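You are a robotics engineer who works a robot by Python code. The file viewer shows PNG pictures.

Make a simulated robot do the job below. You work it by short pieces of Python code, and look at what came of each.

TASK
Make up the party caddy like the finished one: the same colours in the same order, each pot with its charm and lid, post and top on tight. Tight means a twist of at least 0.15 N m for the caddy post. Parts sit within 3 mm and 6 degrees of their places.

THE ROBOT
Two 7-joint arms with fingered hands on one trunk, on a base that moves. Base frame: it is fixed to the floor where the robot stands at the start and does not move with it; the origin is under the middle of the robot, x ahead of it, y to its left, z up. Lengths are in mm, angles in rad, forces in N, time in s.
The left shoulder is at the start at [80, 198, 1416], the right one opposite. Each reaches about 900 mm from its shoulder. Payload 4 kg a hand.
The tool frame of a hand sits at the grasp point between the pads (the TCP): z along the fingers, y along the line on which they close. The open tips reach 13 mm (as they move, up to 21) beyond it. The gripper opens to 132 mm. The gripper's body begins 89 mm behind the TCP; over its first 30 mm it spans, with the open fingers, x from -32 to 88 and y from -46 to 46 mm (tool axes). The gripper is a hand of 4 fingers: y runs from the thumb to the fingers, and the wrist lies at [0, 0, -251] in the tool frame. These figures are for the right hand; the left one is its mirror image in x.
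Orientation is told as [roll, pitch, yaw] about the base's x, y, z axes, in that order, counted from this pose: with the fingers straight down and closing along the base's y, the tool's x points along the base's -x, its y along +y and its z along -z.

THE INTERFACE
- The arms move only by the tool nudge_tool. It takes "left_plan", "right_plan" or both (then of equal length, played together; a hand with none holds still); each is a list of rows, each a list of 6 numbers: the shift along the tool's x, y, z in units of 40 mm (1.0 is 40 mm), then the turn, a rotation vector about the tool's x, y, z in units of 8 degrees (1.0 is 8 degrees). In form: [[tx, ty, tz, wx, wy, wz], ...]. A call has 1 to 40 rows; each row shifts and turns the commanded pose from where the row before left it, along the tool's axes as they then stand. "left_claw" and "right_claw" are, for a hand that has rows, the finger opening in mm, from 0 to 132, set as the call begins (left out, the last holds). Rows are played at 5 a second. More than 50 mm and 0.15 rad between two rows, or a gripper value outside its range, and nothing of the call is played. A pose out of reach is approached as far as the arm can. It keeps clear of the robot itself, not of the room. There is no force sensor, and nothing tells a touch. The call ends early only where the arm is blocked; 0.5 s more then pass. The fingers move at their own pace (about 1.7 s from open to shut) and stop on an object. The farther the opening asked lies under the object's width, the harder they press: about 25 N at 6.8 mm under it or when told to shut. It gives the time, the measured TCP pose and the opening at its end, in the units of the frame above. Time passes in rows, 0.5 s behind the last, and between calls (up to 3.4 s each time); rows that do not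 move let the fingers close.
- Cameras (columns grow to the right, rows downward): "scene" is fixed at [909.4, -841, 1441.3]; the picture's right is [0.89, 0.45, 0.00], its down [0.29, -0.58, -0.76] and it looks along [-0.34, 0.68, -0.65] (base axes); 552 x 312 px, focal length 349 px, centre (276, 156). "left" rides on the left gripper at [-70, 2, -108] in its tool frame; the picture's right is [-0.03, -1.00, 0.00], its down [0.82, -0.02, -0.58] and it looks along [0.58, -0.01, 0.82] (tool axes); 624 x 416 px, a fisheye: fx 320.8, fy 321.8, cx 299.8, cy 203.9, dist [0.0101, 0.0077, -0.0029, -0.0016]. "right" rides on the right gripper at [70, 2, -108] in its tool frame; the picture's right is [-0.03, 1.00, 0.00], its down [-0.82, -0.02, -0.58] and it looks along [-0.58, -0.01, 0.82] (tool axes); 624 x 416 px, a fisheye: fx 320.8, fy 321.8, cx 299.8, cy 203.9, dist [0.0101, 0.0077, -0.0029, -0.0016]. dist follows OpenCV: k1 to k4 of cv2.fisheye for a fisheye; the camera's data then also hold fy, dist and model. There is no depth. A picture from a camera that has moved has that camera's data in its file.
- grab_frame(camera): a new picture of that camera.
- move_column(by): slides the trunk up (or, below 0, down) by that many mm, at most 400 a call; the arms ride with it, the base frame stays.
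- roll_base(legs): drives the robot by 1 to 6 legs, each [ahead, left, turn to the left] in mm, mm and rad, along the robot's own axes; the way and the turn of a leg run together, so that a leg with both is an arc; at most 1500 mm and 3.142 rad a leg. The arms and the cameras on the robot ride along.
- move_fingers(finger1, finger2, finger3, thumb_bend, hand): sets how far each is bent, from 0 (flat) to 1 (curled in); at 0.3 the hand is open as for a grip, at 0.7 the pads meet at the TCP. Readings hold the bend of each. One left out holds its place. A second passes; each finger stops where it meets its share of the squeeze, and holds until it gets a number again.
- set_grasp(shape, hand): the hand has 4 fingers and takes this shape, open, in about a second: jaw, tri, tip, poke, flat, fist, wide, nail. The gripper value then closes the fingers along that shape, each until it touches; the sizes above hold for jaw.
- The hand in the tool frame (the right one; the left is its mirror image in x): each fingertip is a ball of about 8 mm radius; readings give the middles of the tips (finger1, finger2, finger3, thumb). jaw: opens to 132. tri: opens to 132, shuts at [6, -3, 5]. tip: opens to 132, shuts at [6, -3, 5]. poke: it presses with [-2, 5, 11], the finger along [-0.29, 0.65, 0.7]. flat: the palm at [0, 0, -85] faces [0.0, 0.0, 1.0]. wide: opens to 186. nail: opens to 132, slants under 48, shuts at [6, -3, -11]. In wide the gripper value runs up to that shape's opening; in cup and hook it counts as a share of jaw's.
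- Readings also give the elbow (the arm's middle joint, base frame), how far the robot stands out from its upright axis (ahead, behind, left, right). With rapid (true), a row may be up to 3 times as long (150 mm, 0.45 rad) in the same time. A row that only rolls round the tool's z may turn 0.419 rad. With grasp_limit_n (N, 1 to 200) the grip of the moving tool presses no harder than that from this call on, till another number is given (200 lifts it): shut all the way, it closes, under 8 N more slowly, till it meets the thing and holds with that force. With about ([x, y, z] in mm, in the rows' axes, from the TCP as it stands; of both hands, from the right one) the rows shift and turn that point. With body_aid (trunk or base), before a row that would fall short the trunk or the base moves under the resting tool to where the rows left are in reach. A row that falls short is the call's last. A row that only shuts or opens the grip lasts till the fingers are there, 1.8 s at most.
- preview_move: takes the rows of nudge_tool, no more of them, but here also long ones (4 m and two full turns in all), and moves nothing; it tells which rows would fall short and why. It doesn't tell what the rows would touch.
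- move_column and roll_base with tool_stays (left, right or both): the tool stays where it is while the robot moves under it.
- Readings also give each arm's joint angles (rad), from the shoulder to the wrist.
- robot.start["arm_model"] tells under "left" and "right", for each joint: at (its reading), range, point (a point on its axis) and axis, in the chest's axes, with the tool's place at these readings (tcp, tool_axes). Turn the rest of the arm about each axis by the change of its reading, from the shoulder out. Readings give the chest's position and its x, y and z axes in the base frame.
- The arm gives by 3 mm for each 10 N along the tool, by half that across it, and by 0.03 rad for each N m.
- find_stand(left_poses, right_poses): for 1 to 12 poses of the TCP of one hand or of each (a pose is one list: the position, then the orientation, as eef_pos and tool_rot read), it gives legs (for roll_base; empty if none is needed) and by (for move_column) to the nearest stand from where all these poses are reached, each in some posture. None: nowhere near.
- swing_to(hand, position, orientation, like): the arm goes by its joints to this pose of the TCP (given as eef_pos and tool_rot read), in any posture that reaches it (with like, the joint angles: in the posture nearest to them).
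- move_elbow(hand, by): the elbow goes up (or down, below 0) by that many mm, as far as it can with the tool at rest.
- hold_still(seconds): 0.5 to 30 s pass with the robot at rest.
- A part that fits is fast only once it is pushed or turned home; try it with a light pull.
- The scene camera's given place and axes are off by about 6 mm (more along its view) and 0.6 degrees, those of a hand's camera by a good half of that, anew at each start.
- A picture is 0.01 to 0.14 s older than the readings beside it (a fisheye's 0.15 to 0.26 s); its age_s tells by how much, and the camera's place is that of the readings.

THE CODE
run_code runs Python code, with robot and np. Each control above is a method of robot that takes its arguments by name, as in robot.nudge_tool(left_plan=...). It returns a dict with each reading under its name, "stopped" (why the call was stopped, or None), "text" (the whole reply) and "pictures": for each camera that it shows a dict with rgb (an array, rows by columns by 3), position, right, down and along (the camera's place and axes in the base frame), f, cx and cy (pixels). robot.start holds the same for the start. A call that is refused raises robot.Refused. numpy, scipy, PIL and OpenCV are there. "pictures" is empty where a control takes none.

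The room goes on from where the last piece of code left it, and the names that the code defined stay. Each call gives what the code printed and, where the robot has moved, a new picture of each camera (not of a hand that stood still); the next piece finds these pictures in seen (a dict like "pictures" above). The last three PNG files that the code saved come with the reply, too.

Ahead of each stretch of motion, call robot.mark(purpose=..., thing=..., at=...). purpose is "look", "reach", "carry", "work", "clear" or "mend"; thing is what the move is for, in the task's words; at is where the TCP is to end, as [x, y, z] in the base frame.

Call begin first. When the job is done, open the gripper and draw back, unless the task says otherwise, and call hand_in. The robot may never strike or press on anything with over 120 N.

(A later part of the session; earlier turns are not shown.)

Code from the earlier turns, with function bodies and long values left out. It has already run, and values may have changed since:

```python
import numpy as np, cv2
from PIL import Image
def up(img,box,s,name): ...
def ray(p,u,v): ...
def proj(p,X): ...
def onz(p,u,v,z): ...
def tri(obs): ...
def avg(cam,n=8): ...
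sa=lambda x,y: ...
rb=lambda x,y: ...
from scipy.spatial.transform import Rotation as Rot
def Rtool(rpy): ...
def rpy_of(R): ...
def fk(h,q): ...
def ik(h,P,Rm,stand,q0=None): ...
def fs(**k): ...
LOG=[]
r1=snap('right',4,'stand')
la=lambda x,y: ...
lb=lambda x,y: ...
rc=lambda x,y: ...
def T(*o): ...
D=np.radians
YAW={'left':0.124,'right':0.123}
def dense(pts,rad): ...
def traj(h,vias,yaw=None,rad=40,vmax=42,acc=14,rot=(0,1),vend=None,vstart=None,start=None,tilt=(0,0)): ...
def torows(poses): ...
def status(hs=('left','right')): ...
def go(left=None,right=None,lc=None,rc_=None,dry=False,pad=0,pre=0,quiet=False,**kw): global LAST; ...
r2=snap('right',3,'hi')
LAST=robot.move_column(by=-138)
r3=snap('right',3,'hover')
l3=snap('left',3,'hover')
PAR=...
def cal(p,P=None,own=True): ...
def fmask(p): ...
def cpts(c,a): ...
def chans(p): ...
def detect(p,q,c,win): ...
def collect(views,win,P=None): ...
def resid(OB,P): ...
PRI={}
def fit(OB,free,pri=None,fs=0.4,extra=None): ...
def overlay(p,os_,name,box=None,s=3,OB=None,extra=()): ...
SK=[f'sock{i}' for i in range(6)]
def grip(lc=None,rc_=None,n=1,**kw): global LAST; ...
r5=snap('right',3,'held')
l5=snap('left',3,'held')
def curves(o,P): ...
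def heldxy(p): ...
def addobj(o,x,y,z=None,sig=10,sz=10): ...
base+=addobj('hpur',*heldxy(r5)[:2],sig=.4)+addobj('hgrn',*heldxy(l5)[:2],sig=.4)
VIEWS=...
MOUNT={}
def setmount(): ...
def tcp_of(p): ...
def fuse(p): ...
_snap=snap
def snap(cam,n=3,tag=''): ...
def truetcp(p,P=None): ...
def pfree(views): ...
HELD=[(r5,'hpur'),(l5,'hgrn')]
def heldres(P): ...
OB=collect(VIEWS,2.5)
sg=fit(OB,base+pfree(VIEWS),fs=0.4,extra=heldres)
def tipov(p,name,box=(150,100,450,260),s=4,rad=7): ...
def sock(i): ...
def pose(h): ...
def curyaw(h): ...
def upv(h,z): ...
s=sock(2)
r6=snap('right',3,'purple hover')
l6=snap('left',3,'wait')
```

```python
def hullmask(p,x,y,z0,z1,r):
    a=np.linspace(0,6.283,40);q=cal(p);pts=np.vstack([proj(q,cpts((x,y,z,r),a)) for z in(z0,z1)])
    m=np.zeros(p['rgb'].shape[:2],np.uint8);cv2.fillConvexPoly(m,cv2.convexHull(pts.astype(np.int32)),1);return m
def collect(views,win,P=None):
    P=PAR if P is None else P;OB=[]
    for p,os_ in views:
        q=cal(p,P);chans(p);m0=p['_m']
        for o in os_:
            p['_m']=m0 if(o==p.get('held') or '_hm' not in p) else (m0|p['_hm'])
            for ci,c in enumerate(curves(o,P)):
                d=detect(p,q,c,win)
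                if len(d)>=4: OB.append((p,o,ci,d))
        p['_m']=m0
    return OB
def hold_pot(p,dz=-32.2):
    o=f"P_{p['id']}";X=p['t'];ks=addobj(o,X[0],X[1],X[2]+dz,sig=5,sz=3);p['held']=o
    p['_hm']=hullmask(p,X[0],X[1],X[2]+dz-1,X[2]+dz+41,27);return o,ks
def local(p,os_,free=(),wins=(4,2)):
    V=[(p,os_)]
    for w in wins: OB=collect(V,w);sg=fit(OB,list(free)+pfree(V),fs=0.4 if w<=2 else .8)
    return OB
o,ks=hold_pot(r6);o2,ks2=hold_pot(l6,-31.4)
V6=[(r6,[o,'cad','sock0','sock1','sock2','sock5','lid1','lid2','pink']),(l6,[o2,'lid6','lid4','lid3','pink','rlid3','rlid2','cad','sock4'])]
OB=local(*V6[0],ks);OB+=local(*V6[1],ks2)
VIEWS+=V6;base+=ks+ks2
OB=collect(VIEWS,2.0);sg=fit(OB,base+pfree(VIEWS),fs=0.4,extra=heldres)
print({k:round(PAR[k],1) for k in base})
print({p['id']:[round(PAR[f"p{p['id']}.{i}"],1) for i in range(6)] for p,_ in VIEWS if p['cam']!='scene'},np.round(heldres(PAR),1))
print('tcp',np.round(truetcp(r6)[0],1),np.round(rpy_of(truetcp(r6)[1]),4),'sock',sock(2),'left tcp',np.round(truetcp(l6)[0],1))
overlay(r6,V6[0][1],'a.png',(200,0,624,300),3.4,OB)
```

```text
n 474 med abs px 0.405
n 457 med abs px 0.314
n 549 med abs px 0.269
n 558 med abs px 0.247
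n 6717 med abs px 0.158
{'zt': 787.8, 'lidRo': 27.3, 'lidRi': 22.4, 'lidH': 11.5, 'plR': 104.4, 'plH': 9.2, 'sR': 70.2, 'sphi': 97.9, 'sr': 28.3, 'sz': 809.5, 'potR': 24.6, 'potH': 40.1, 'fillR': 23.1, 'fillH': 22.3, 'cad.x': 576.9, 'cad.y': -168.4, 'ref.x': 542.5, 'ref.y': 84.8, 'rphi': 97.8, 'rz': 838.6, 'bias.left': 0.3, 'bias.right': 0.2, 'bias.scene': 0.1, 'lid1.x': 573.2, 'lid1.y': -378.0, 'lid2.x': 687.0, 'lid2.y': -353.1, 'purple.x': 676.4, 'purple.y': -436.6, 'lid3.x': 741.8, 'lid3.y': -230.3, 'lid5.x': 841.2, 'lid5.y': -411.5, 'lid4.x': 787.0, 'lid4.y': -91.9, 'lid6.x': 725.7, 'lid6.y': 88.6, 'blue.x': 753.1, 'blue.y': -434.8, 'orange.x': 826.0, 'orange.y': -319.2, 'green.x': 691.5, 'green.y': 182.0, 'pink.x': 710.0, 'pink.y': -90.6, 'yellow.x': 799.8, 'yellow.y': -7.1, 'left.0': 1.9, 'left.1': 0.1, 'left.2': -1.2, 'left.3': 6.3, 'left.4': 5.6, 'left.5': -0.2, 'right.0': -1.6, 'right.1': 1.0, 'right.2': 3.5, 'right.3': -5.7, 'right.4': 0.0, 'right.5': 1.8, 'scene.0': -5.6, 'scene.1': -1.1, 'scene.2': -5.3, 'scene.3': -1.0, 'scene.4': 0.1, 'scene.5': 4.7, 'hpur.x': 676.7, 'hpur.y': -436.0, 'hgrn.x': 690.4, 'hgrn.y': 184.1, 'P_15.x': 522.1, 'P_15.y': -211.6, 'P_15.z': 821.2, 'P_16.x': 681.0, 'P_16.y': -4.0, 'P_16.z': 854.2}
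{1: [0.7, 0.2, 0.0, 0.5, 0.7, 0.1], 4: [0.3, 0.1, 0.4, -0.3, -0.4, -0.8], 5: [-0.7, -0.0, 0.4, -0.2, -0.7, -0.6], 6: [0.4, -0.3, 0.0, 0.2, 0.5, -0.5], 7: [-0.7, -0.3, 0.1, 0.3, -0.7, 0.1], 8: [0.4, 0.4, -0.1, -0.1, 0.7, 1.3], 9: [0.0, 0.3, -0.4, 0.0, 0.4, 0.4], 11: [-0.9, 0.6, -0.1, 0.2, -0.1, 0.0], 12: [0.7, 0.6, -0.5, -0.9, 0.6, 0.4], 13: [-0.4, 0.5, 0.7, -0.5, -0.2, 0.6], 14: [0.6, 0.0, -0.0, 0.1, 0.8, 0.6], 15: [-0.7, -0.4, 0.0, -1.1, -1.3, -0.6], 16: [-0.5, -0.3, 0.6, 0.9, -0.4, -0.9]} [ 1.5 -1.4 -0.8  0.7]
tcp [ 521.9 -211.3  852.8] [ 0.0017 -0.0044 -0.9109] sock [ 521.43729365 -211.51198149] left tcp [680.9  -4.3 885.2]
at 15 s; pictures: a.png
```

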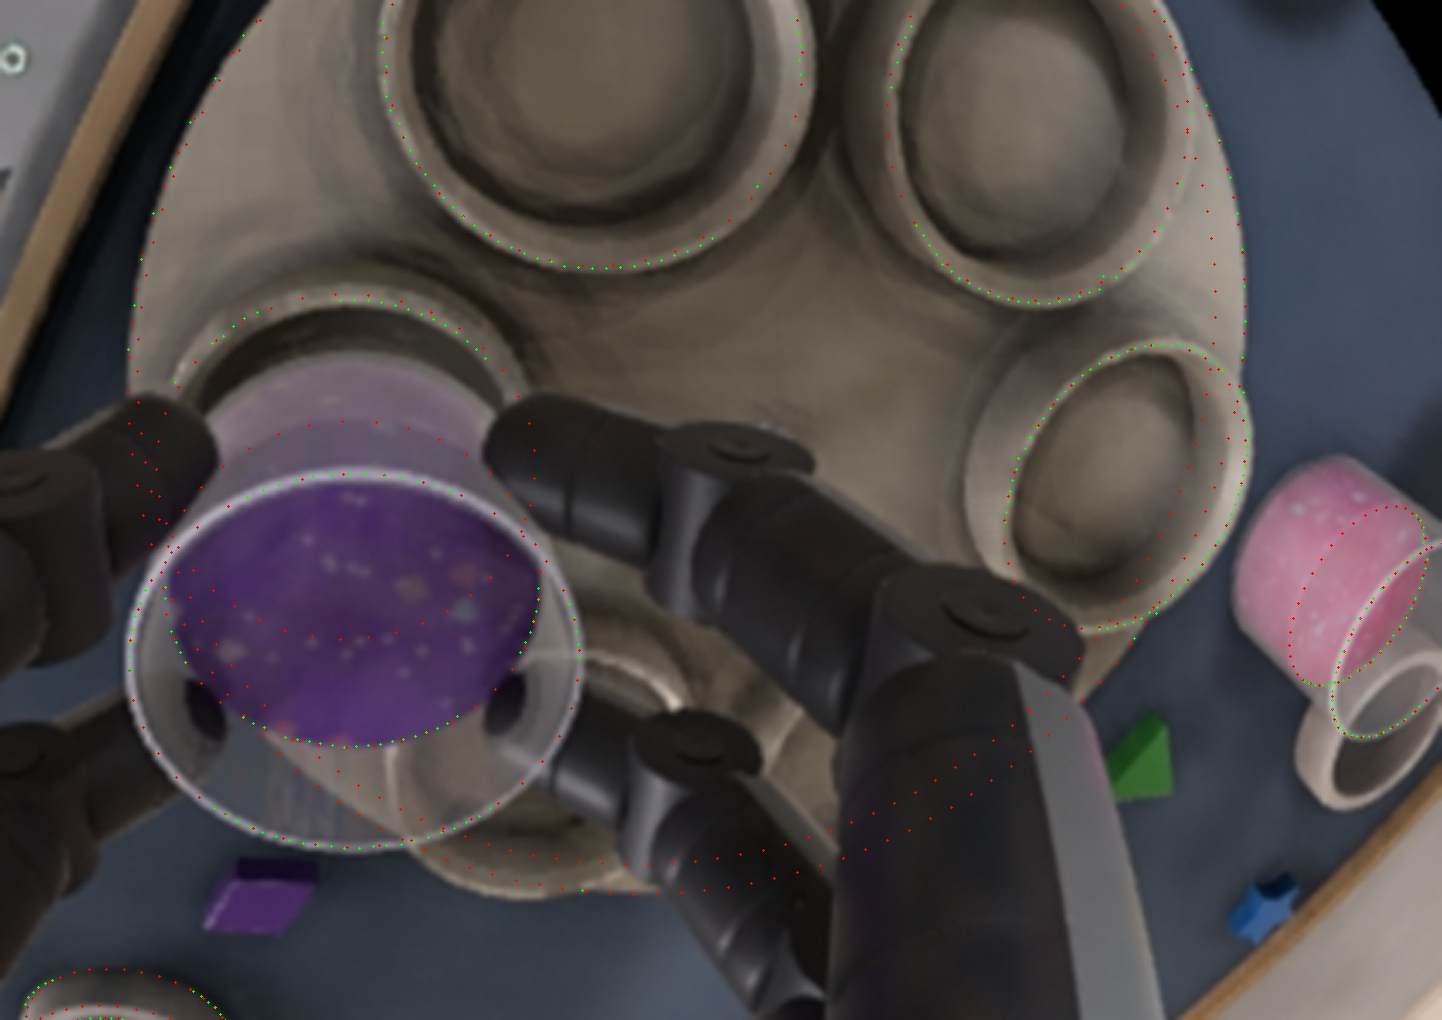

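```python
def seat_pot(h,p,i,press=1.5,zb=None):
    o=p['held'];t,R=truetcp(p);d=np.r_[sock(i)-[PAR[o+'.x'],PAR[o+'.y']],(zb or PAR['zt']+PAR['plH'])-PAR[o+'.z']-press]
    print('shift',np.round(d,1));T_=t+d
    return traj(h,[[T_[0],T_[1],t[2]-7],T_],rad=4,vmax=10,acc=5,vend=(5,4))
robot.mark(purpose='carry',thing='purple pot',at=[521.3,-211.3,827])
go(right=seat_pot('right',r6,2))
r7=snap('right',3,'purple seated');o,ks=hold_pot(r7)
OB=local(r7,[o,'cad','sock0','sock1','sock5','lid1','lid2','pink'],ks)
print([round(PAR[k],1) for k in ks],'tcp',np.round(truetcp(r7)[0],1),'read',np.round(r7['t'],1))
```

```text
shift [ -0.7   0.1 -25.7]
5 rows; err {'right': [1.4, 0.4, 0.3]}
right [522.6, -210.8, 827.4] [0.003, -0.006, -0.908] w 31.8 tips [[17.5, 22.3, 4.9], [-17.7, 23.5, 4.7], [-18.2, -23.6, 4.7], [19.1, -22.3, 5.0]] q [-0.464, -0.538, 0.845, 1.689, 2.039, 2.641, 1.969]
t 16.2 chest z 1277.9 stopped None
n 451 med abs px 0.315
n 434 med abs px 0.306
[521.9, -211.0, 795.1] tcp [ 521.7 -210.6  826.9] read [ 522.6 -211.1  827. ]
at 16 s; pictures: scene, right
```

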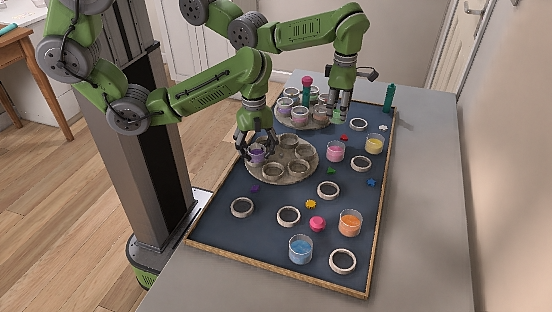

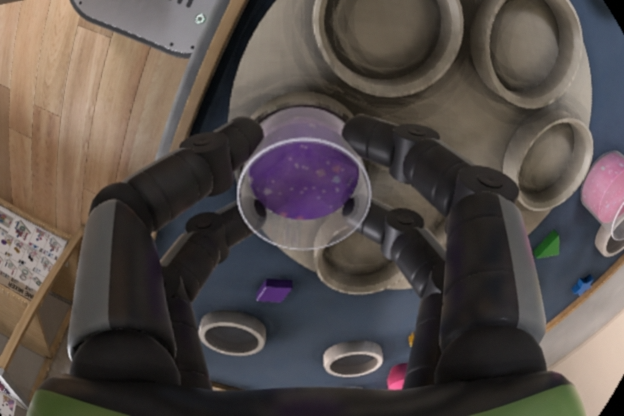

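```python
def rel(h,d,n=2,claw=None,**kw):
    """small straight shift in base axes"""
    global LAST
    R=Rtool(pose(h)[1]);a={h+'_plan':[[*map(float,R.T@np.array(d,float)/40/n),0.,0.,0.]]*n}
    if claw is not None: a[h+'_claw']=claw
    LAST=robot.nudge_tool(**a,**kw);status([h]);return LAST
robot.mark(purpose='work',thing='purple pot',at=[521.4,-211.2,824])
rel('right',[-0.3,-0.4,-3.5],2)
r8=snap('right',3,'purple pressed');o,ks=hold_pot(r8)
OB=local(r8,[o,'cad','sock0','sock1','sock5','lid1','lid2','pink'],ks)
print([round(PAR[k],1) for k in ks],'tcp',np.round(truetcp(r8)[0],1),'read',np.round(r8['t'],1))
```

```text
right [522.9, -209.9, 826.5] [0.005, -0.006, -0.911] w 31.8 tips [[17.5, 22.3, 4.9], [-17.7, 23.5, 4.7], [-18.2, -23.6, 4.7], [19.1, -22.3, 5.0]] q [-0.464, -0.532, 0.836, 1.691, 2.044, 2.635, 1.972]
t 16.9 chest z 1279.2 stopped None
n 423 med abs px 0.328
n 416 med abs px 0.339
[521.9, -210.7, 795.2] tcp [ 521.6 -210.4  826.2] read [ 522.7 -209.4  826.5]
at 17 s; pictures: scene
```

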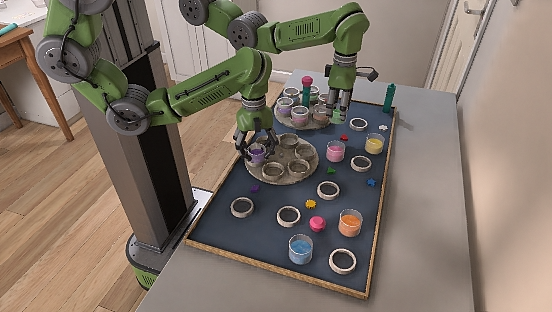

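```python
ZFLOOR=795.2
def go(left=None,right=None,lc=None,rc_=None,dry=False,pad=0,pre=None,quiet=False,**kw):
    """pre: {hand: list of base-frame shifts played before the path}"""
    global LAST
    tr={k:v for k,v in(('left',left),('right',right)) if v is not None};pre=pre or {}
    n=max(1,int(np.ceil(max(v[0]+len(pre.get(h,[])) for h,v in tr.items()))));args={};ends={}
    for h,v in tr.items():
        g=v[1];pr=pre.get(h,[]);m=n-len(pr)
        k=m if len(v)<3 else min(m,int(np.ceil(v[0])))     # 3rd item: 'early' or 'late' = own pace
        ps=[g(u) for u in np.linspace(0,1,k+1)];ends[h]=ps[-1];R=Rtool(ps[0][1])
        rows=torows(ps);z=[[0.]*6]*(m-k)
        rows=z+rows if len(v)>2 and v[2]=='late' else rows+z
        args[h+'_plan']=[[*map(float,R.T@np.array(d,float)/40),0.,0.,0.] for d in pr]+rows+[[0.]*6]*pad
    for h,c in(('left',lc),('right',rc_)):
        if c is not None and h+'_plan' not in args: args[h+'_plan']=[[0.]*6]*(n+pad)
    pv=robot.preview_move(**args)
    if dry: print(n,'rows',pv['text'][:600]);return pv
    if 'every row is in reach' not in pv['text']: print('PREVIEW',pv['text']);raise RuntimeError('preview')
    if lc is not None: args['left_claw']=lc
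    if rc_ is not None: args['right_claw']=rc_
    LAST=robot.nudge_tool(**args,**kw)
    for h in tr: YAW[h]=ends[h][1][2]
    if not quiet:
        print(n,'rows; err',{h:np.round(pose(h)[0]-ends[h][0],1).tolist() for h in tr});status([h for h in('left','right') if h+'_plan' in args])
    return LAST
def xy(o): return np.array([PAR[o+'.x'],PAR[o+'.y']])
b=xy('blue');s=sock(0)
robot.mark(purpose='reach',thing='blue pot',at=[*b,820])
go(traj('left',[[*s,885],[*s,853]],yaw=D(7.9),rad=[(60,25)]),
   traj('right',[upv('right',880),[*b,880],[*b,820]],yaw=D(20),rad=[(25,50),(60,30)],rot=(35,-45),vend=(25,14)),
   rc_=56,pre={'right':[[0,0,2.8],[0,0,0]]})
l7=snap('left',3,'green hover');r9=snap('right',3,'around blue')
o,ks=hold_pot(l7,-31)
OB=local(l7,[o,'cad','ref','sock0','sock3','sock4','sock5','sock1','rlid3','rlid2','lid1'],ks)
print([round(PAR[k],1) for k in ks],'sock',sock(0),'tcp',np.round(truetcp(l7)[0],1),'read',np.round(l7['t'],1))
overlay(l7,[o,'cad','ref']+SK,'a.png',(100,0,624,300),2.6,OB)
```

```text
17 rows; err {'left': [-0.1, -1.7, 1.4], 'right': [-1.4, -2.6, -4.7]}
left [567.2, -100.6, 854.4] [-0.002, 0.003, 0.14] w 31.7 tips [[-18.1, 22.7, 4.9], [18.4, 23.5, 5.1], [17.8, -23.4, 4.9], [-18.8, -23.7, 4.9]] q [-0.464, -0.475, 1.189, 1.227, 2.143, 2.52, -2.089]
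right [751.7, -437.4, 815.3] [0.009, 0.003, 0.342] w 56.1 tips [[18.1, 36.7, 4.6], [-17.9, 36.0, 4.8], [-18.4, -36.5, 5.4], [19.7, -35.4, 5.4]] q [0.262, 0.077, 0.904, 0.763, 2.388, 2.173, 0.332]
t 21.5 chest z 1281.5 stopped None
n 484 med abs px 0.344
n 460 med abs px 0.258
[566.5, -100.3, 822.4] sock [567.25886349 -98.91379   ] tcp [ 566.3 -100.6  853.2] read [ 566.7 -100.6  854.2]
at 22 s; pictures: scene, right, left, a.png
```

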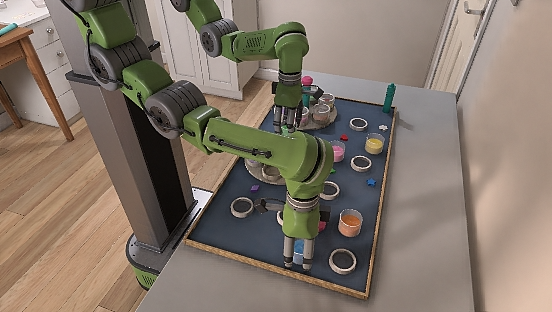

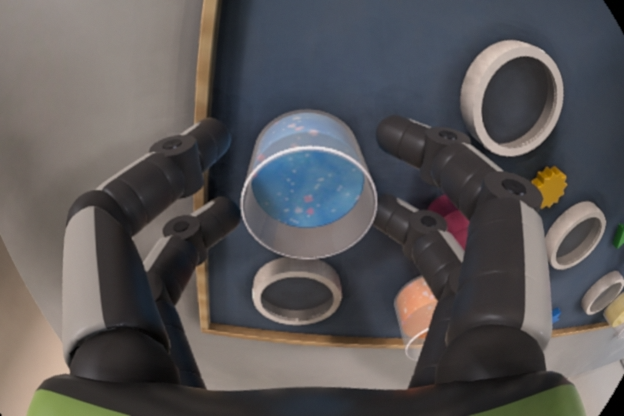

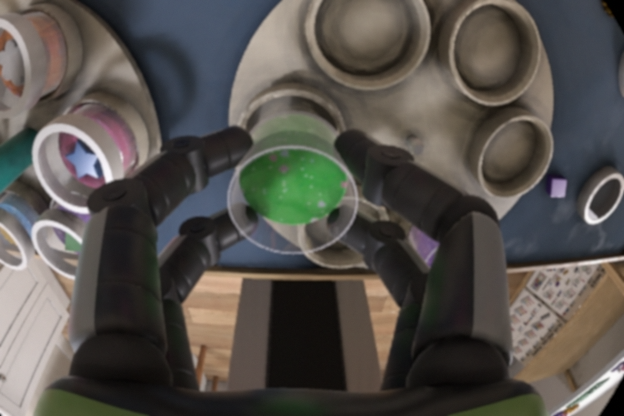

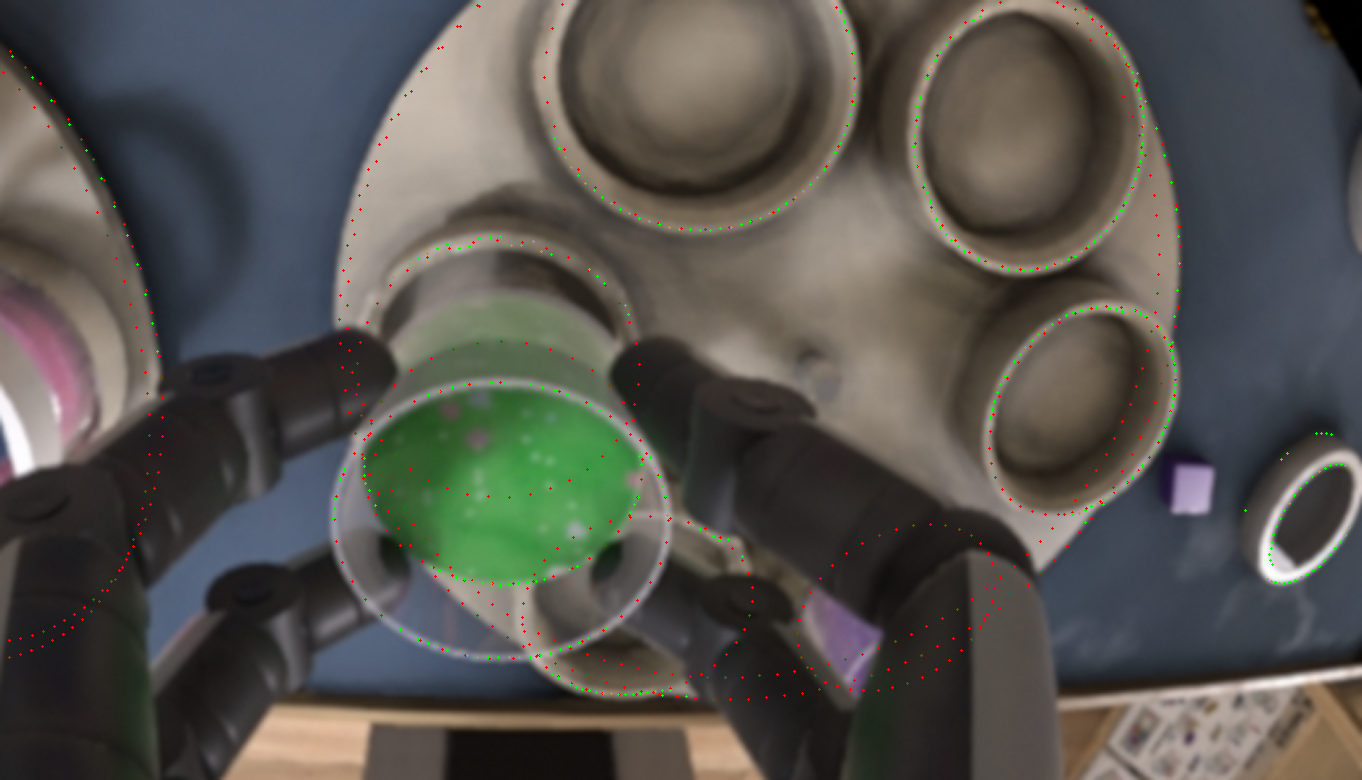

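```python
OB=local(r9,['blue','lid2','lid5','lid3'])
CMD={}
for h in('left','right'):
    P,e=pose(h);e=e.copy();e[2]=curyaw(h);CMD[h]=(P,e);print(h,np.round(P,1),np.round(e,4))
_traj=traj
def traj(h,vias,**kw):
    kw.setdefault('start',CMD[h]);return _traj(h,vias,**kw)
def upv(h,z): p=CMD[h][0];return [p[0],p[1],z]
HIST=[]
def go(left=None,right=None,lc=None,rc_=None,dry=False,pad=0,pre=None,quiet=False,**kw):
    """pre: {hand: number of still rows before the path}"""
    global LAST
    tr={k:v for k,v in(('left',left),('right',right)) if v is not None};pre=pre or {}
    n=max(1,int(np.ceil(max(v[0]+pre.get(h,0) for h,v in tr.items()))));args={};ends={}
    for h,v in tr.items():
        g=v[1];pr=pre.get(h,0);m=n-pr
        k=m if len(v)<3 else max(1,min(m,int(np.ceil(v[0]))))
        ps=[g(u) for u in np.linspace(0,1,k+1)];ends[h]=ps[-1]
        rows=torows(ps);z=[[0.]*6]*(m-k)
        args[h+'_plan']=[[0.]*6]*pr+(z+rows if len(v)>2 and v[2]=='late' else rows+z)+[[0.]*6]*pad
    for h,c in(('left',lc),('right',rc_)):
        if c is not None and h+'_plan' not in args: args[h+'_plan']=[[0.]*6]*(n+pad)
    pv=robot.preview_move(**args)
    if dry: print(n,'rows',pv['text'][:600]);return pv
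    if 'every row is in reach' not in pv['text']: print('PREVIEW',pv['text']);raise RuntimeError('preview')
    if lc is not None: args['left_claw']=lc
    if rc_ is not None: args['right_claw']=rc_
    LAST=robot.nudge_tool(**args,**kw)
    for h in tr: YAW[h]=ends[h][1][2];CMD[h]=ends[h];HIST.append((h,ends[h],np.array(LAST[h+'_eef_pos']),np.array(LAST[h+'_tool_rot'])))
    if not quiet:
        print(n,'rows; err',{h:np.round(pose(h)[0]-ends[h][0],1).tolist() for h in tr});status([h for h in('left','right') if h+'_plan' in args])
    if LAST['stopped']: raise RuntimeError('stopped: '+str(LAST['stopped']))
    return LAST
def rel(h,d,**kw):
    return traj(h,[CMD[h][0]+np.array(d,float)],tilt=tuple(CMD[h][1][:2]),**kw)
def seat_pot(h,p,i,press=3):
    o=p['held'];t=CMD[h][0];d=np.r_[sock(i)-[PAR[o+'.x'],PAR[o+'.y']],ZFLOOR-PAR[o+'.z']-press]
    print('shift',np.round(d,1));T_=t+d
    return traj(h,[[T_[0],T_[1],t[2]-7],T_],rad=4,vmax=10,acc=5,vend=(6,4))
robot.mark(purpose='carry',thing='green pot',at=[*sock(0),826])
go(seat_pot('left',l7,0),traj('right',[[*xy('blue'),820]],vmax=6,acc=3)+('early',))
l8=snap('left',3,'green seated');o,ks=hold_pot(l8,-31)
OB=local(l8,[o,'cad','ref','sock3','sock4','sock5','rlid3','rlid2','lid1'],ks)
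print([round(PAR[k],1) for k in ks],'sock',sock(0),'tcp',np.round(truetcp(l8)[0],1),'read',np.round(l8['t'],1))
```

```text
n 398 med abs px 0.226
n 398 med abs px 0.206
left [ 566.3 -100.6  853.2] [-0.0009  0.0028  0.1418]
right [ 751.7 -437.   816.1] [0.0062 0.0014 0.3416]
shift [  0.8   1.4 -30.2]
5 rows; err {'left': [0.4, -1.1, 3.5], 'right': [0.0, -0.9, 1.3]}
left [567.5, -100.3, 826.6] [-0.002, -0.004, 0.14] w 31.7 tips [[-18.1, 22.7, 4.9], [18.4, 23.5, 5.1], [17.8, -23.4, 4.9], [-18.0, -22.3, 4.8]] q [-0.461, -0.436, 1.075, 1.251, 2.222, 2.414, -2.014]
right [753.1, -435.7, 821.3] [0.0, 0.003, 0.341] w 56.1 tips [[18.1, 36.7, 4.6], [-17.9, 36.0, 4.8], [-18.4, -36.5, 5.4], [19.7, -35.4, 5.4]] q [0.255, 0.08, 0.909, 0.761, 2.375, 2.182, 0.333]
t 23.0 chest z 1281.9 stopped None
n 422 med abs px 0.46
n 397 med abs px 0.321
[567.9, -99.2, 795.4] sock [567.25886349 -98.91379   ] tcp [568.  -99.6 826.2] read [568.3 -99.9 826.2]
at 23 s; pictures: scene, right, left
```

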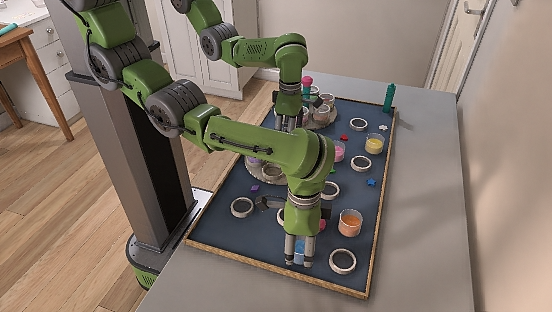

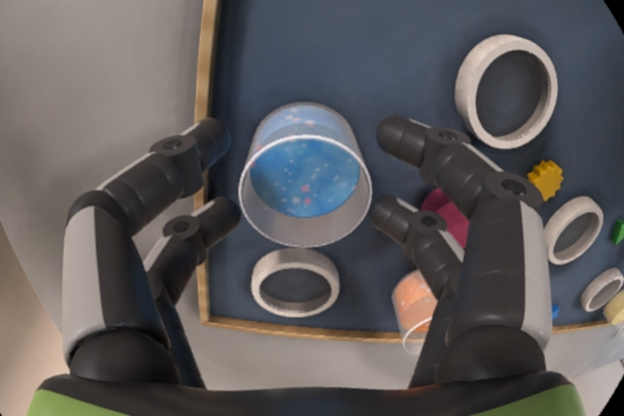

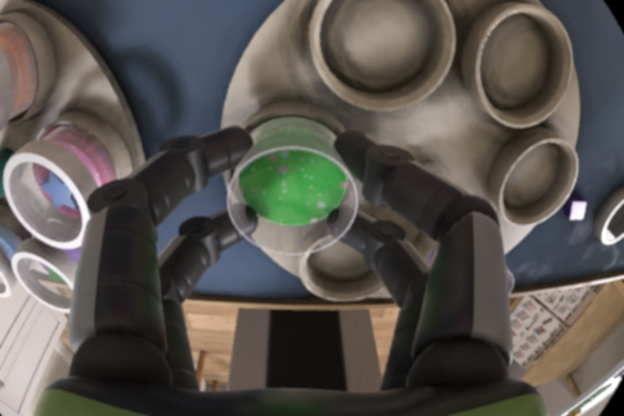

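```python
robot.mark(purpose='reach',thing='blue pot',at=[*xy('blue'),820])
go(left=rel('left',[0,0,3],vmax=3,acc=3),lc=56,rc_=0,pad=2)
assert 28<LAST['right_width']<36
s=sock(1);y=xy('yellow')
robot.mark(purpose='carry',thing='blue pot',at=[*s,826])
go(traj('left',[upv('left',880),[*y,880],[*y,820]],yaw=D(80),rad=[(25,50),(60,30)],rot=(35,-45),vend=(25,14)),
   traj('right',[upv('right',888),[*s,888],[*s,855]],yaw=D(67.9),rad=[(35,50),(35,22)],rot=(30,-40),vstart=(10,12)))
r10=snap('right',3,'blue hover');l9=snap('left',3,'around yellow')
o,ks=hold_pot(r10,-32)
OB=local(r10,[o,'cad','sock1','sock3','sock4','sock5','ref','rlid2','rlid3'],ks)
print([round(PAR[k],1) for k in ks],'sock',sock(1),'tcp',np.round(truetcp(r10)[0],1),'read',np.round(r10['t'],1))
overlay(r10,[o,'cad','ref']+SK,'a.png',(100,0,624,300),2.6,OB)
```

```text
2 rows; err {'left': [1.2, 0.3, -0.7]}
left [568.3, -98.9, 825.4] [-0.003, 0.003, 0.141] w 56.1 tips [[-18.5, 35.5, 5.2], [18.3, 35.5, 5.1], [17.2, -36.1, 4.9], [-19.1, -36.0, 5.1]] q [-0.459, -0.44, 1.079, 1.251, 2.22, 2.417, -2.018]
right [753.2, -435.9, 821.1] [0.0, 0.003, 0.341] w 33.8 tips [[17.1, 25.4, 5.2], [-17.9, 26.4, 5.4], [-18.2, -25.9, 5.5], [19.1, -25.1, 5.1]] q [0.255, 0.077, 0.913, 0.763, 2.374, 2.185, 0.332]
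t 24.3 chest z 1282.4 stopped None
15 rows; err {'left': [0.6, 1.0, 0.4], 'right': [-2.1, -1.8, 0.7]}
left [800.4, -6.1, 820.4] [0.006, 0.001, 1.395] w 56.2 tips [[-18.5, 35.5, 5.2], [18.3, 35.5, 5.1], [17.2, -36.1, 4.9], [-19.1, -36.0, 5.1]] q [-0.171, 0.688, 0.257, 0.721, 2.45, 2.051, -0.815]
right [509.7, -143.8, 855.7] [0.006, -0.001, 1.191] w 32.3 tips [[18.0, 21.9, 3.8], [-17.8, 22.9, 5.3], [-18.1, -23.7, 4.9], [19.4, -22.5, 4.6]] q [-0.653, -0.686, 1.361, 1.236, 2.189, 2.463, 0.202]
t 27.8 chest z 1279.4 stopped None
n 375 med abs px 0.376
n 351 med abs px 0.27
[510.6, -143.2, 824.7] sock [ 511.84378048 -141.98533791] tcp [ 510.1 -142.3  857.2] read [ 510.7 -143.   856.5]
at 28 s; pictures: scene, right, left, a.png
```

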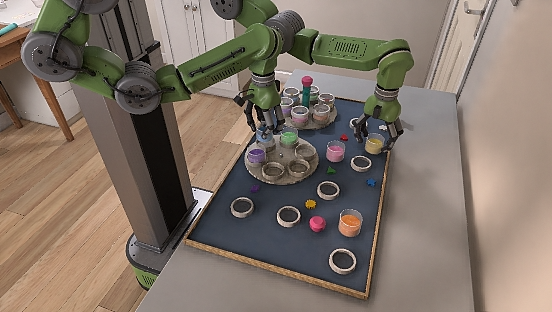

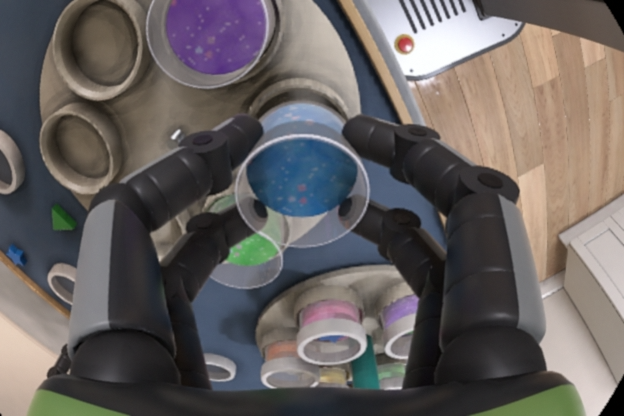

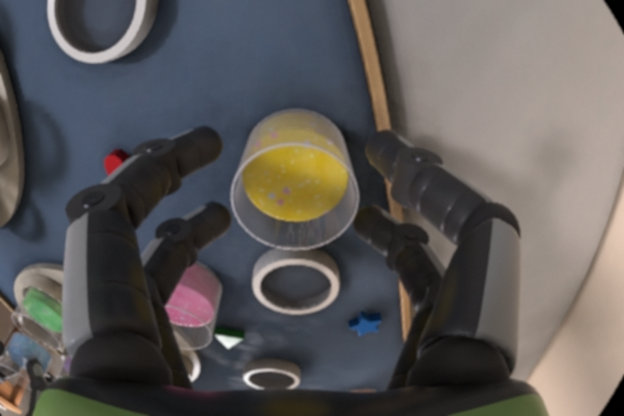

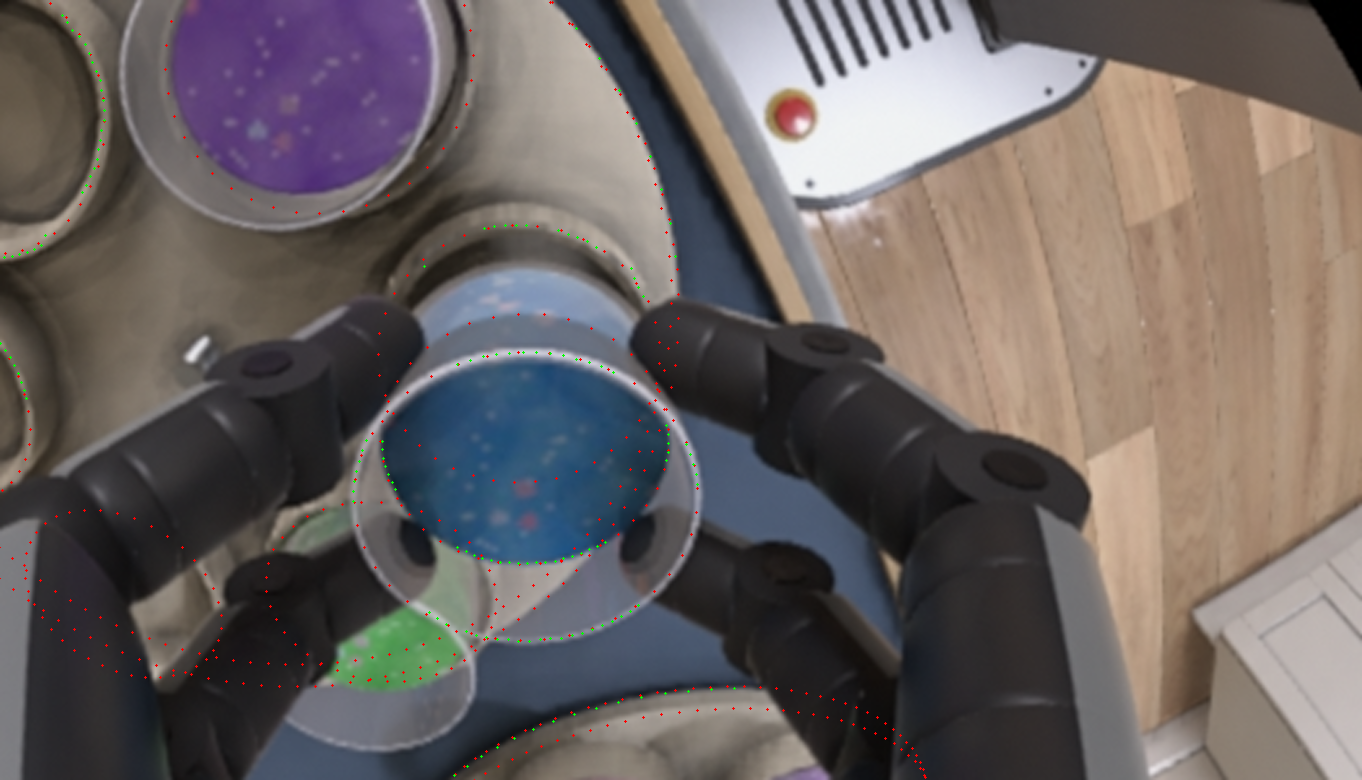

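```python
VIEWS+=[(l7,[l7['held'],'cad','ref','sock0','sock3','sock4','sock5','rlid3','rlid2','lid1']),(r9,['blue','lid2','lid5','lid3']),(r10,[r10['held'],'cad','sock1','sock3','sock4','ref','rlid3']),(l9,['yellow','lid6','lid4','lid3'])]
for p in(l7,r10): base+=[p['held']+k for k in('.x','.y','.z')]
robot.mark(purpose='carry',thing='blue pot',at=[*sock(1),827])
go(right=seat_pot('right',r10,1),lc=0)
r11=snap('right',3,'blue seated');o,ks=hold_pot(r11,-32)
OB=local(r11,[o,'cad','sock3','sock4','ref','rlid2','rlid3'],ks)
print([round(PAR[k],1) for k in ks],'sock',sock(1),'tcp',np.round(truetcp(r11)[0],1),'read',np.round(r11['t'],1))
```

```text
shift [  1.3   1.2 -32.5]
6 rows; err {'right': [-1.1, -0.8, 4.7]}
left [798.8, -8.3, 822.0] [0.004, 0.001, 1.395] w 33.7 tips [[-18.8, 24.4, 5.0], [17.7, 22.6, 5.1], [17.6, -23.7, 3.5], [-19.5, -23.6, 5.5]] q [-0.171, 0.689, 0.255, 0.719, 2.452, 2.047, -0.815]
right [512.0, -141.6, 827.2] [0.001, -0.003, 1.19] w 33.0 tips [[18.0, 21.9, 3.8], [-18.2, 22.3, 3.8], [-18.1, -23.7, 4.9], [19.4, -22.5, 4.6]] q [-0.651, -0.63, 1.234, 1.253, 2.265, 2.356, 0.279]
t 29.5 chest z 1280.9 stopped None
n 279 med abs px 0.334
n 266 med abs px 0.257
[512.2, -141.2, 795.6] sock [ 511.84378048 -141.98533791] tcp [ 512.  -140.1  827.2] read [ 512.3 -141.   827. ]
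at 30 s; pictures: scene, right, left
```

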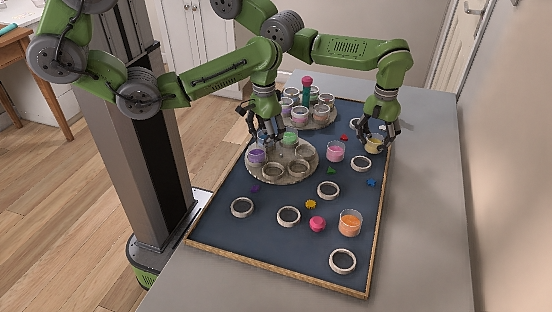

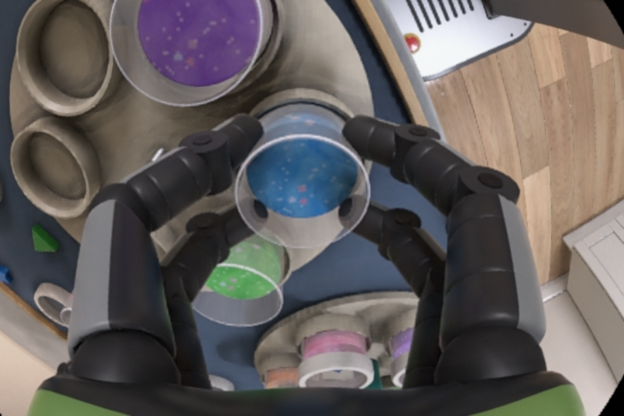

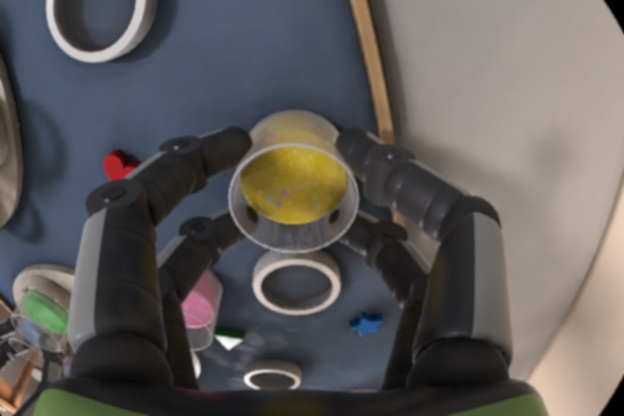

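```python
def ontool(p,u,v,x):
    q=cal(p,own=False);o,d=ray(q,u,v);o=p['R'].T@(o-p['t']);d=p['R'].T@d
    return np.round(o+d*(x-o[0])/d[0],1)
f=lambda x,y:(100+(x+.5)/2.6-.5,(y+.5)/2.6-.5)
for nm,uv,x in [('PIP+',f(1015,467),27),('DIP+',f(822,343),26),('tip+',f(680,345),18),('DIP-',f(265,363),26),('farDIP+',f(788,567),-10),('farDIP-',f(272,572),-10),('DIPlow',f(882,357),26),('PIPout',f(1090,490),27)]: print(nm,ontool(r10,*uv,x))
up(r3['rgb'],(300,90,624,416),4,'a.png')
```

```text
PIP+ [ 27.   50.5 -39.8]
DIP+ [26.  39.2 -6.6]
tip+ [18.  23.3 11. ]
DIP- [ 26.  -33.8  -9.1]
farDIP+ [-10.   39.3  -8.4]
farDIP- [-10.  -40.5  -6.7]
DIPlow [ 26.   46.4 -10.7]
PIPout [ 27.   57.8 -44.2]
at 30 s; pictures: a.png
```

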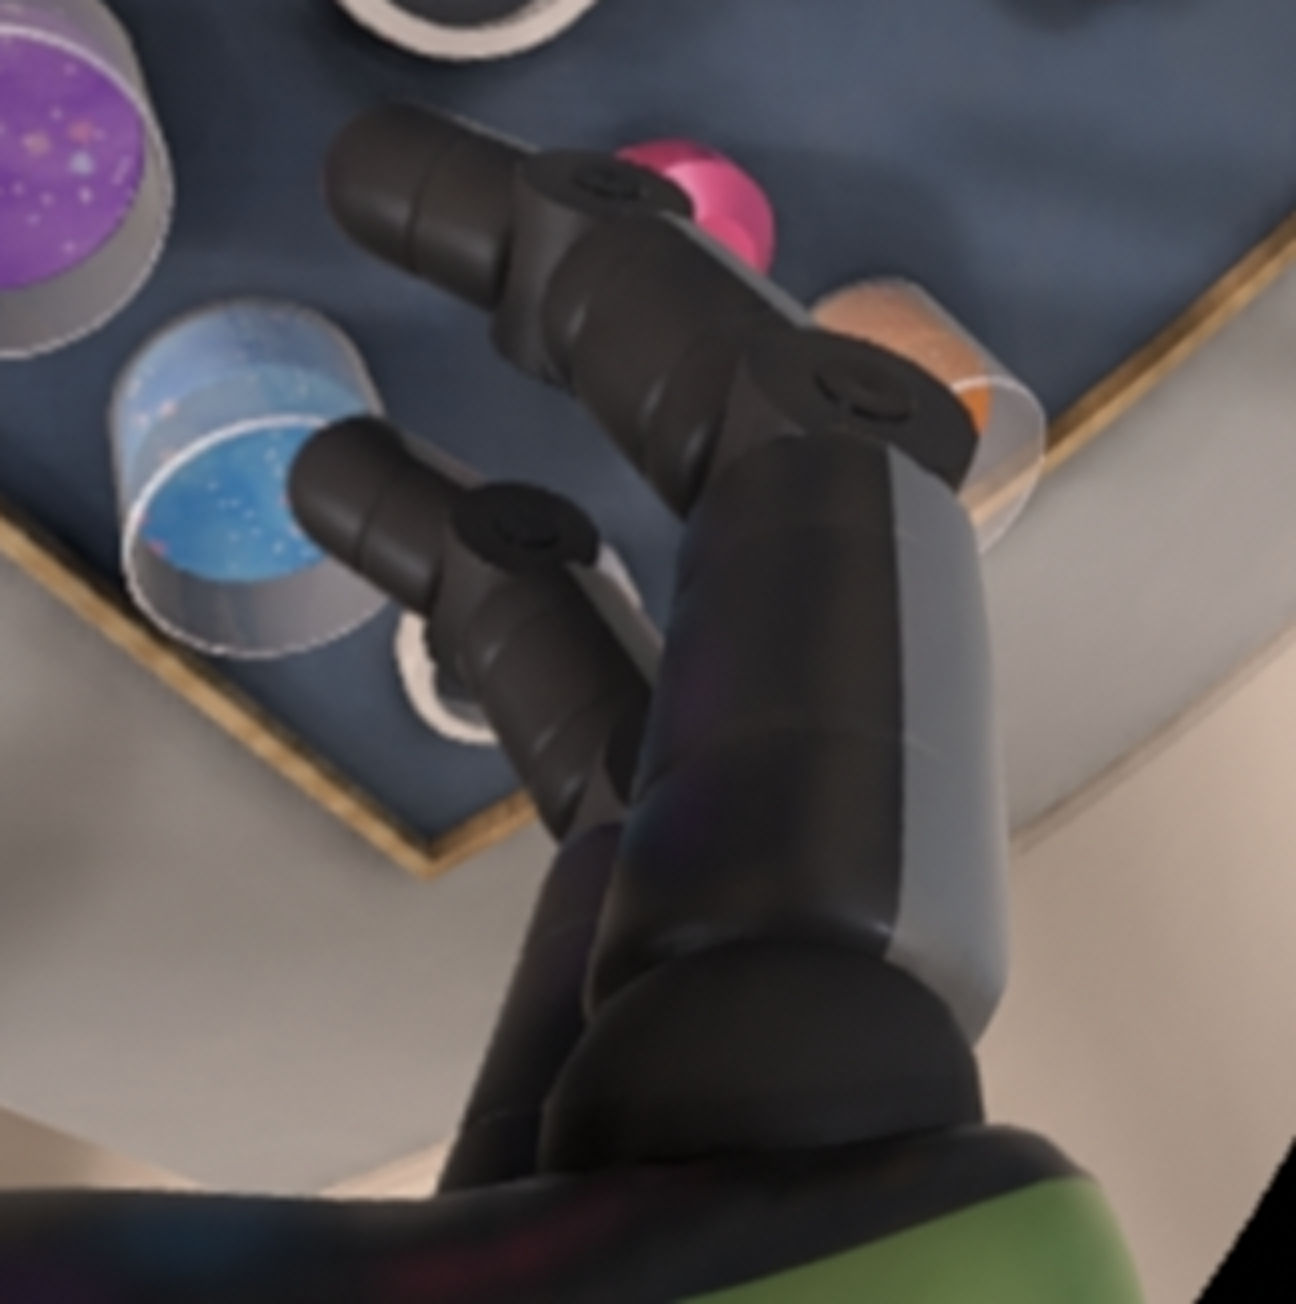

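```python
robot.mark(purpose='clear',thing='blue pot',at=[*sock(1),827])
go(right=rel('right',[0,0,3.5],vmax=3,acc=4),rc_=54,quiet=True)
s=sock(5);y=xy('orange')
robot.mark(purpose='carry',thing='yellow pot',at=[*s,826])
go(traj('left',[upv('left',888),[*s,888],[*s,855]],yaw=D(127.9),rad=[(30,40),(35,22)],rot=(30,-40),vstart=(10,12))+('late',),
   traj('right',[upv('right',880),[*y,880],[*y,820]],yaw=D(50),rad=[(25,50),(60,30)],rot=(35,-45),vend=(25,14)))
l10=snap('left',3,'yellow hover');r12=snap('right',3,'around orange')
o,ks=hold_pot(l10,-32.5)
OB=local(l10,[o,'cad','sock5','sock3','sock4','ref','rlid2','rlid3','pink','lid3'],ks)
print([round(PAR[k],1) for k in ks],'sock',sock(5),'tcp',np.round(truetcp(l10)[0],1),'read',np.round(l10['t'],1))
overlay(l10,[o,'cad','ref','pink']+SK,'a.png',(50,0,574,300),2.6,OB)
```

```text
15 rows; err {'left': [1.9, 0.5, -0.8], 'right': [2.5, 1.0, -0.3]}
left [634.2, -124.9, 854.2] [0.0, -0.002, 2.232] w 33.4 tips [[-18.8, 24.4, 5.0], [17.7, 22.6, 5.1], [18.4, -24.2, 5.5], [-19.5, -23.6, 5.5]] q [-0.468, 0.035, 0.637, 1.344, 1.983, 2.709, -0.154]
right [828.5, -318.2, 819.7] [0.003, -0.001, 0.88] w 55.5 tips [[17.8, 35.2, 5.1], [-18.0, 34.8, 5.7], [-17.6, -34.3, 4.7], [17.6, -34.9, 5.6]] q [0.026, 0.485, 0.606, 0.545, 2.48, 2.0, 0.127]
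t 34.0 chest z 1283.9 stopped None
n 278 med abs px 0.221
n 270 med abs px 0.181
[634.7, -124.5, 822.7] sock [ 632.26745965 -125.36888568] tcp [ 635.  -124.6  854.6] read [ 634.2 -124.7  854.1]
at 34 s; pictures: scene, right, left, a.png
```

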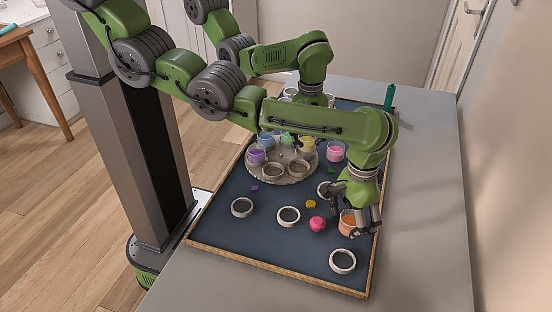

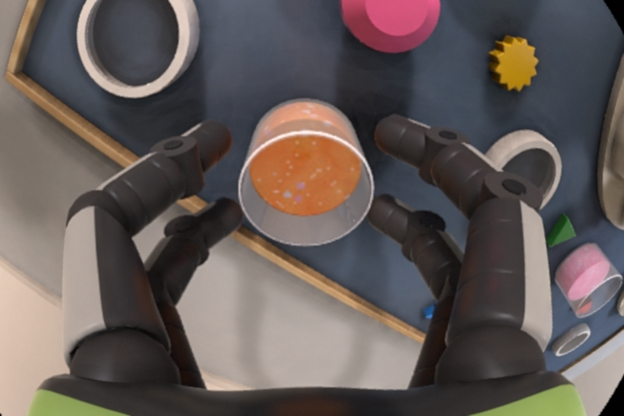

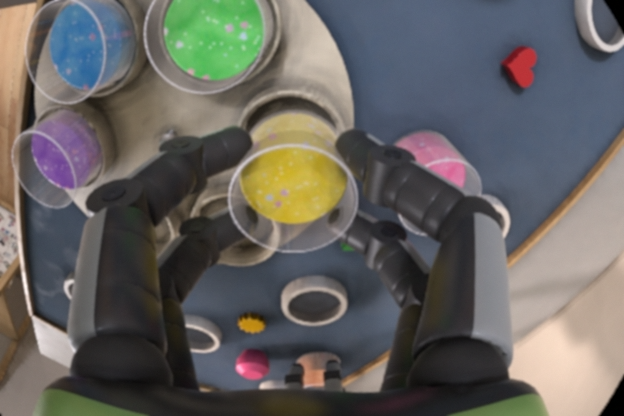

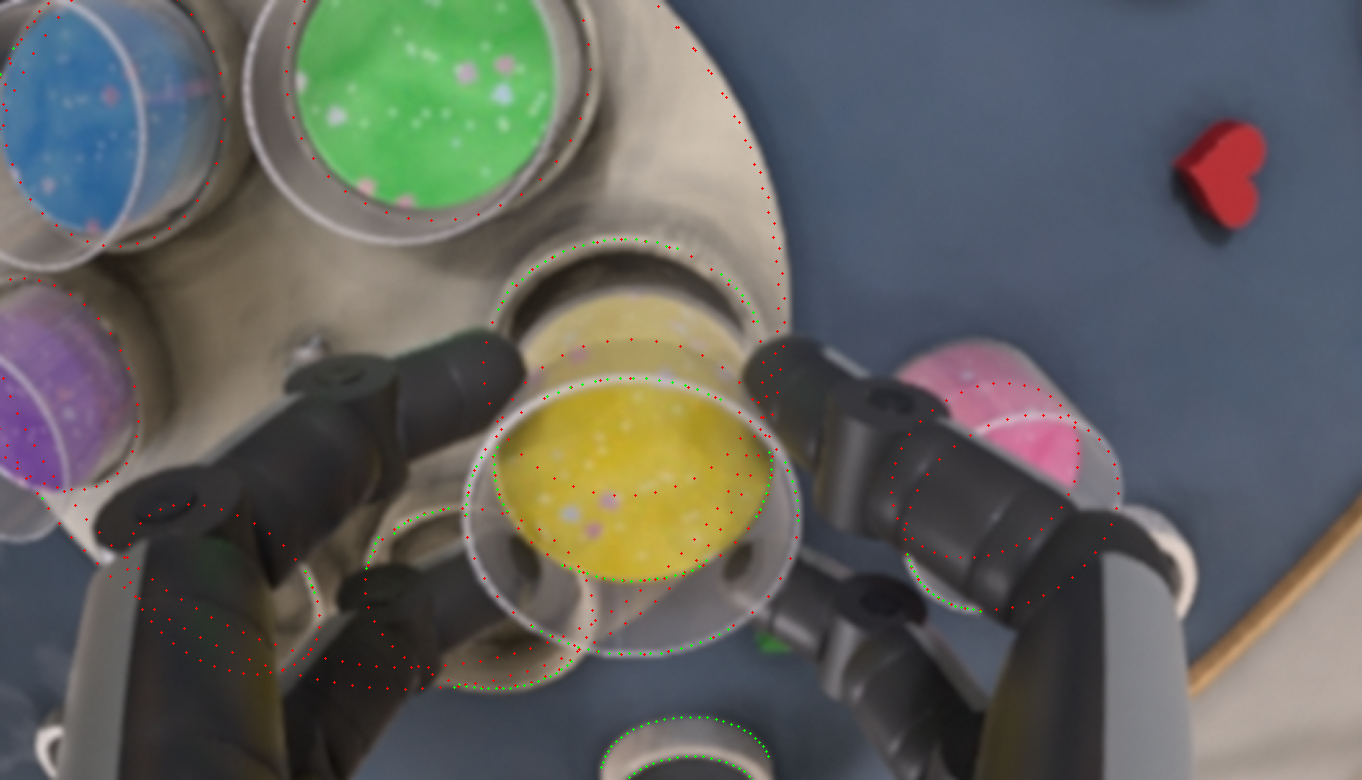

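```python
robot.mark(purpose='carry',thing='yellow pot',at=[*sock(5),827])
go(left=seat_pot('left',l10,5),rc_=0)
l11=snap('left',3,'yellow seated');o,ks=hold_pot(l11,-32)
OB=local(l11,[o,'cad','sock4','pink','lid3','lid2'],ks)
print([round(PAR[k],1) for k in ks],'sock',sock(5),'tcp',np.round(truetcp(l11)[0],1),'read',np.round(l11['t'],1))
def ortho(p,c,z,half=22,s=10):
    """top view of plane z about c: x up, y left"""
    g=(np.arange(2*half*s)+.5)/s-half;A,B=np.meshgrid(-g,-g,indexing='ij')
    uv=proj(cal(p),np.c_[c[0]+A.ravel(),c[1]+B.ravel(),np.full(A.size,z)]).astype(np.float32).reshape(*A.shape,2)
    return cv2.remap(p['rgb'],uv[...,0],uv[...,1],cv2.INTER_CUBIC)
def grid(im,half=22,s=10,step=10):
    im=im.copy()
    for k in range(-half//step*step,half+1,step):
        v=int((half+k)*s)
        if 0<=v<im.shape[0]: im[v,::4]=255;im[::4,v]=255
    return im
ZC=793.5
CH={'red':onz(cal(l6),290,77,ZC)[:2],'tri':onz(cal(l6),509,107,ZC)[:2],'sun':onz(cal(r3),506,60,ZC)[:2],'dia':onz(cal(r1),*rc(637,241),ZC)[:2],'star':onz(cal(l9),366,322,ZC)[:2],'white':onz(cal(r1),*rc(1238,868),ZC)[:2]}
print({k:np.round(v,1) for k,v in CH.items()})
rows=[[('red',l6),('red',l10),('red',l3),('white',r1)],[('tri',l6),('tri',r6),('tri',r10),('star',r2)],[('sun',r3),('sun',r12),('dia',r1),('dia',r7)]]
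Image.fromarray(np.vstack([np.hstack([grid(ortho(p,CH[k],ZC,20,8),20,8) for k,p in row]) for row in rows])).save('a.png')
```

```text
shift [ -2.4  -0.8 -30.5]
5 rows; err {'left': [1.6, 0.2, 3.1]}
left [631.4, -126.0, 827.6] [-0.002, 0.002, 2.228] w 33.5 tips [[-17.8, 23.6, 5.5], [17.2, 22.2, 5.7], [18.4, -24.2, 5.5], [-19.2, -22.1, 4.6]] q [-0.471, 0.065, 0.508, 1.396, 2.096, 2.576, -0.038]
right [825.9, -318.3, 820.1] [0.003, -0.001, 0.88] w 33.8 tips [[17.5, 24.0, 4.6], [-18.8, 21.6, 5.2], [-17.7, -23.9, 5.5], [18.6, -23.4, 4.6]] q [0.026, 0.489, 0.6, 0.543, 2.484, 1.997, 0.129]
t 35.5 chest z 1283.5 stopped None
n 261 med abs px 0.254
n 250 med abs px 0.211
[631.6, -125.0, 796.1] sock [ 632.26745965 -125.36888568] tcp [ 631.8 -125.2  827.5] read [ 631.7 -125.9  827.8]
{'red': array([706.6,   2.9]), 'tri': array([ 722.7, -156.7]), 'sun': array([ 719. , -293.7]), 'dia': array([ 570.1, -307.7]), 'star': array([ 832.9, -145.8]), 'white': array([799.4, 103.9])}
at 36 s; pictures: scene, right, left, a.png
```

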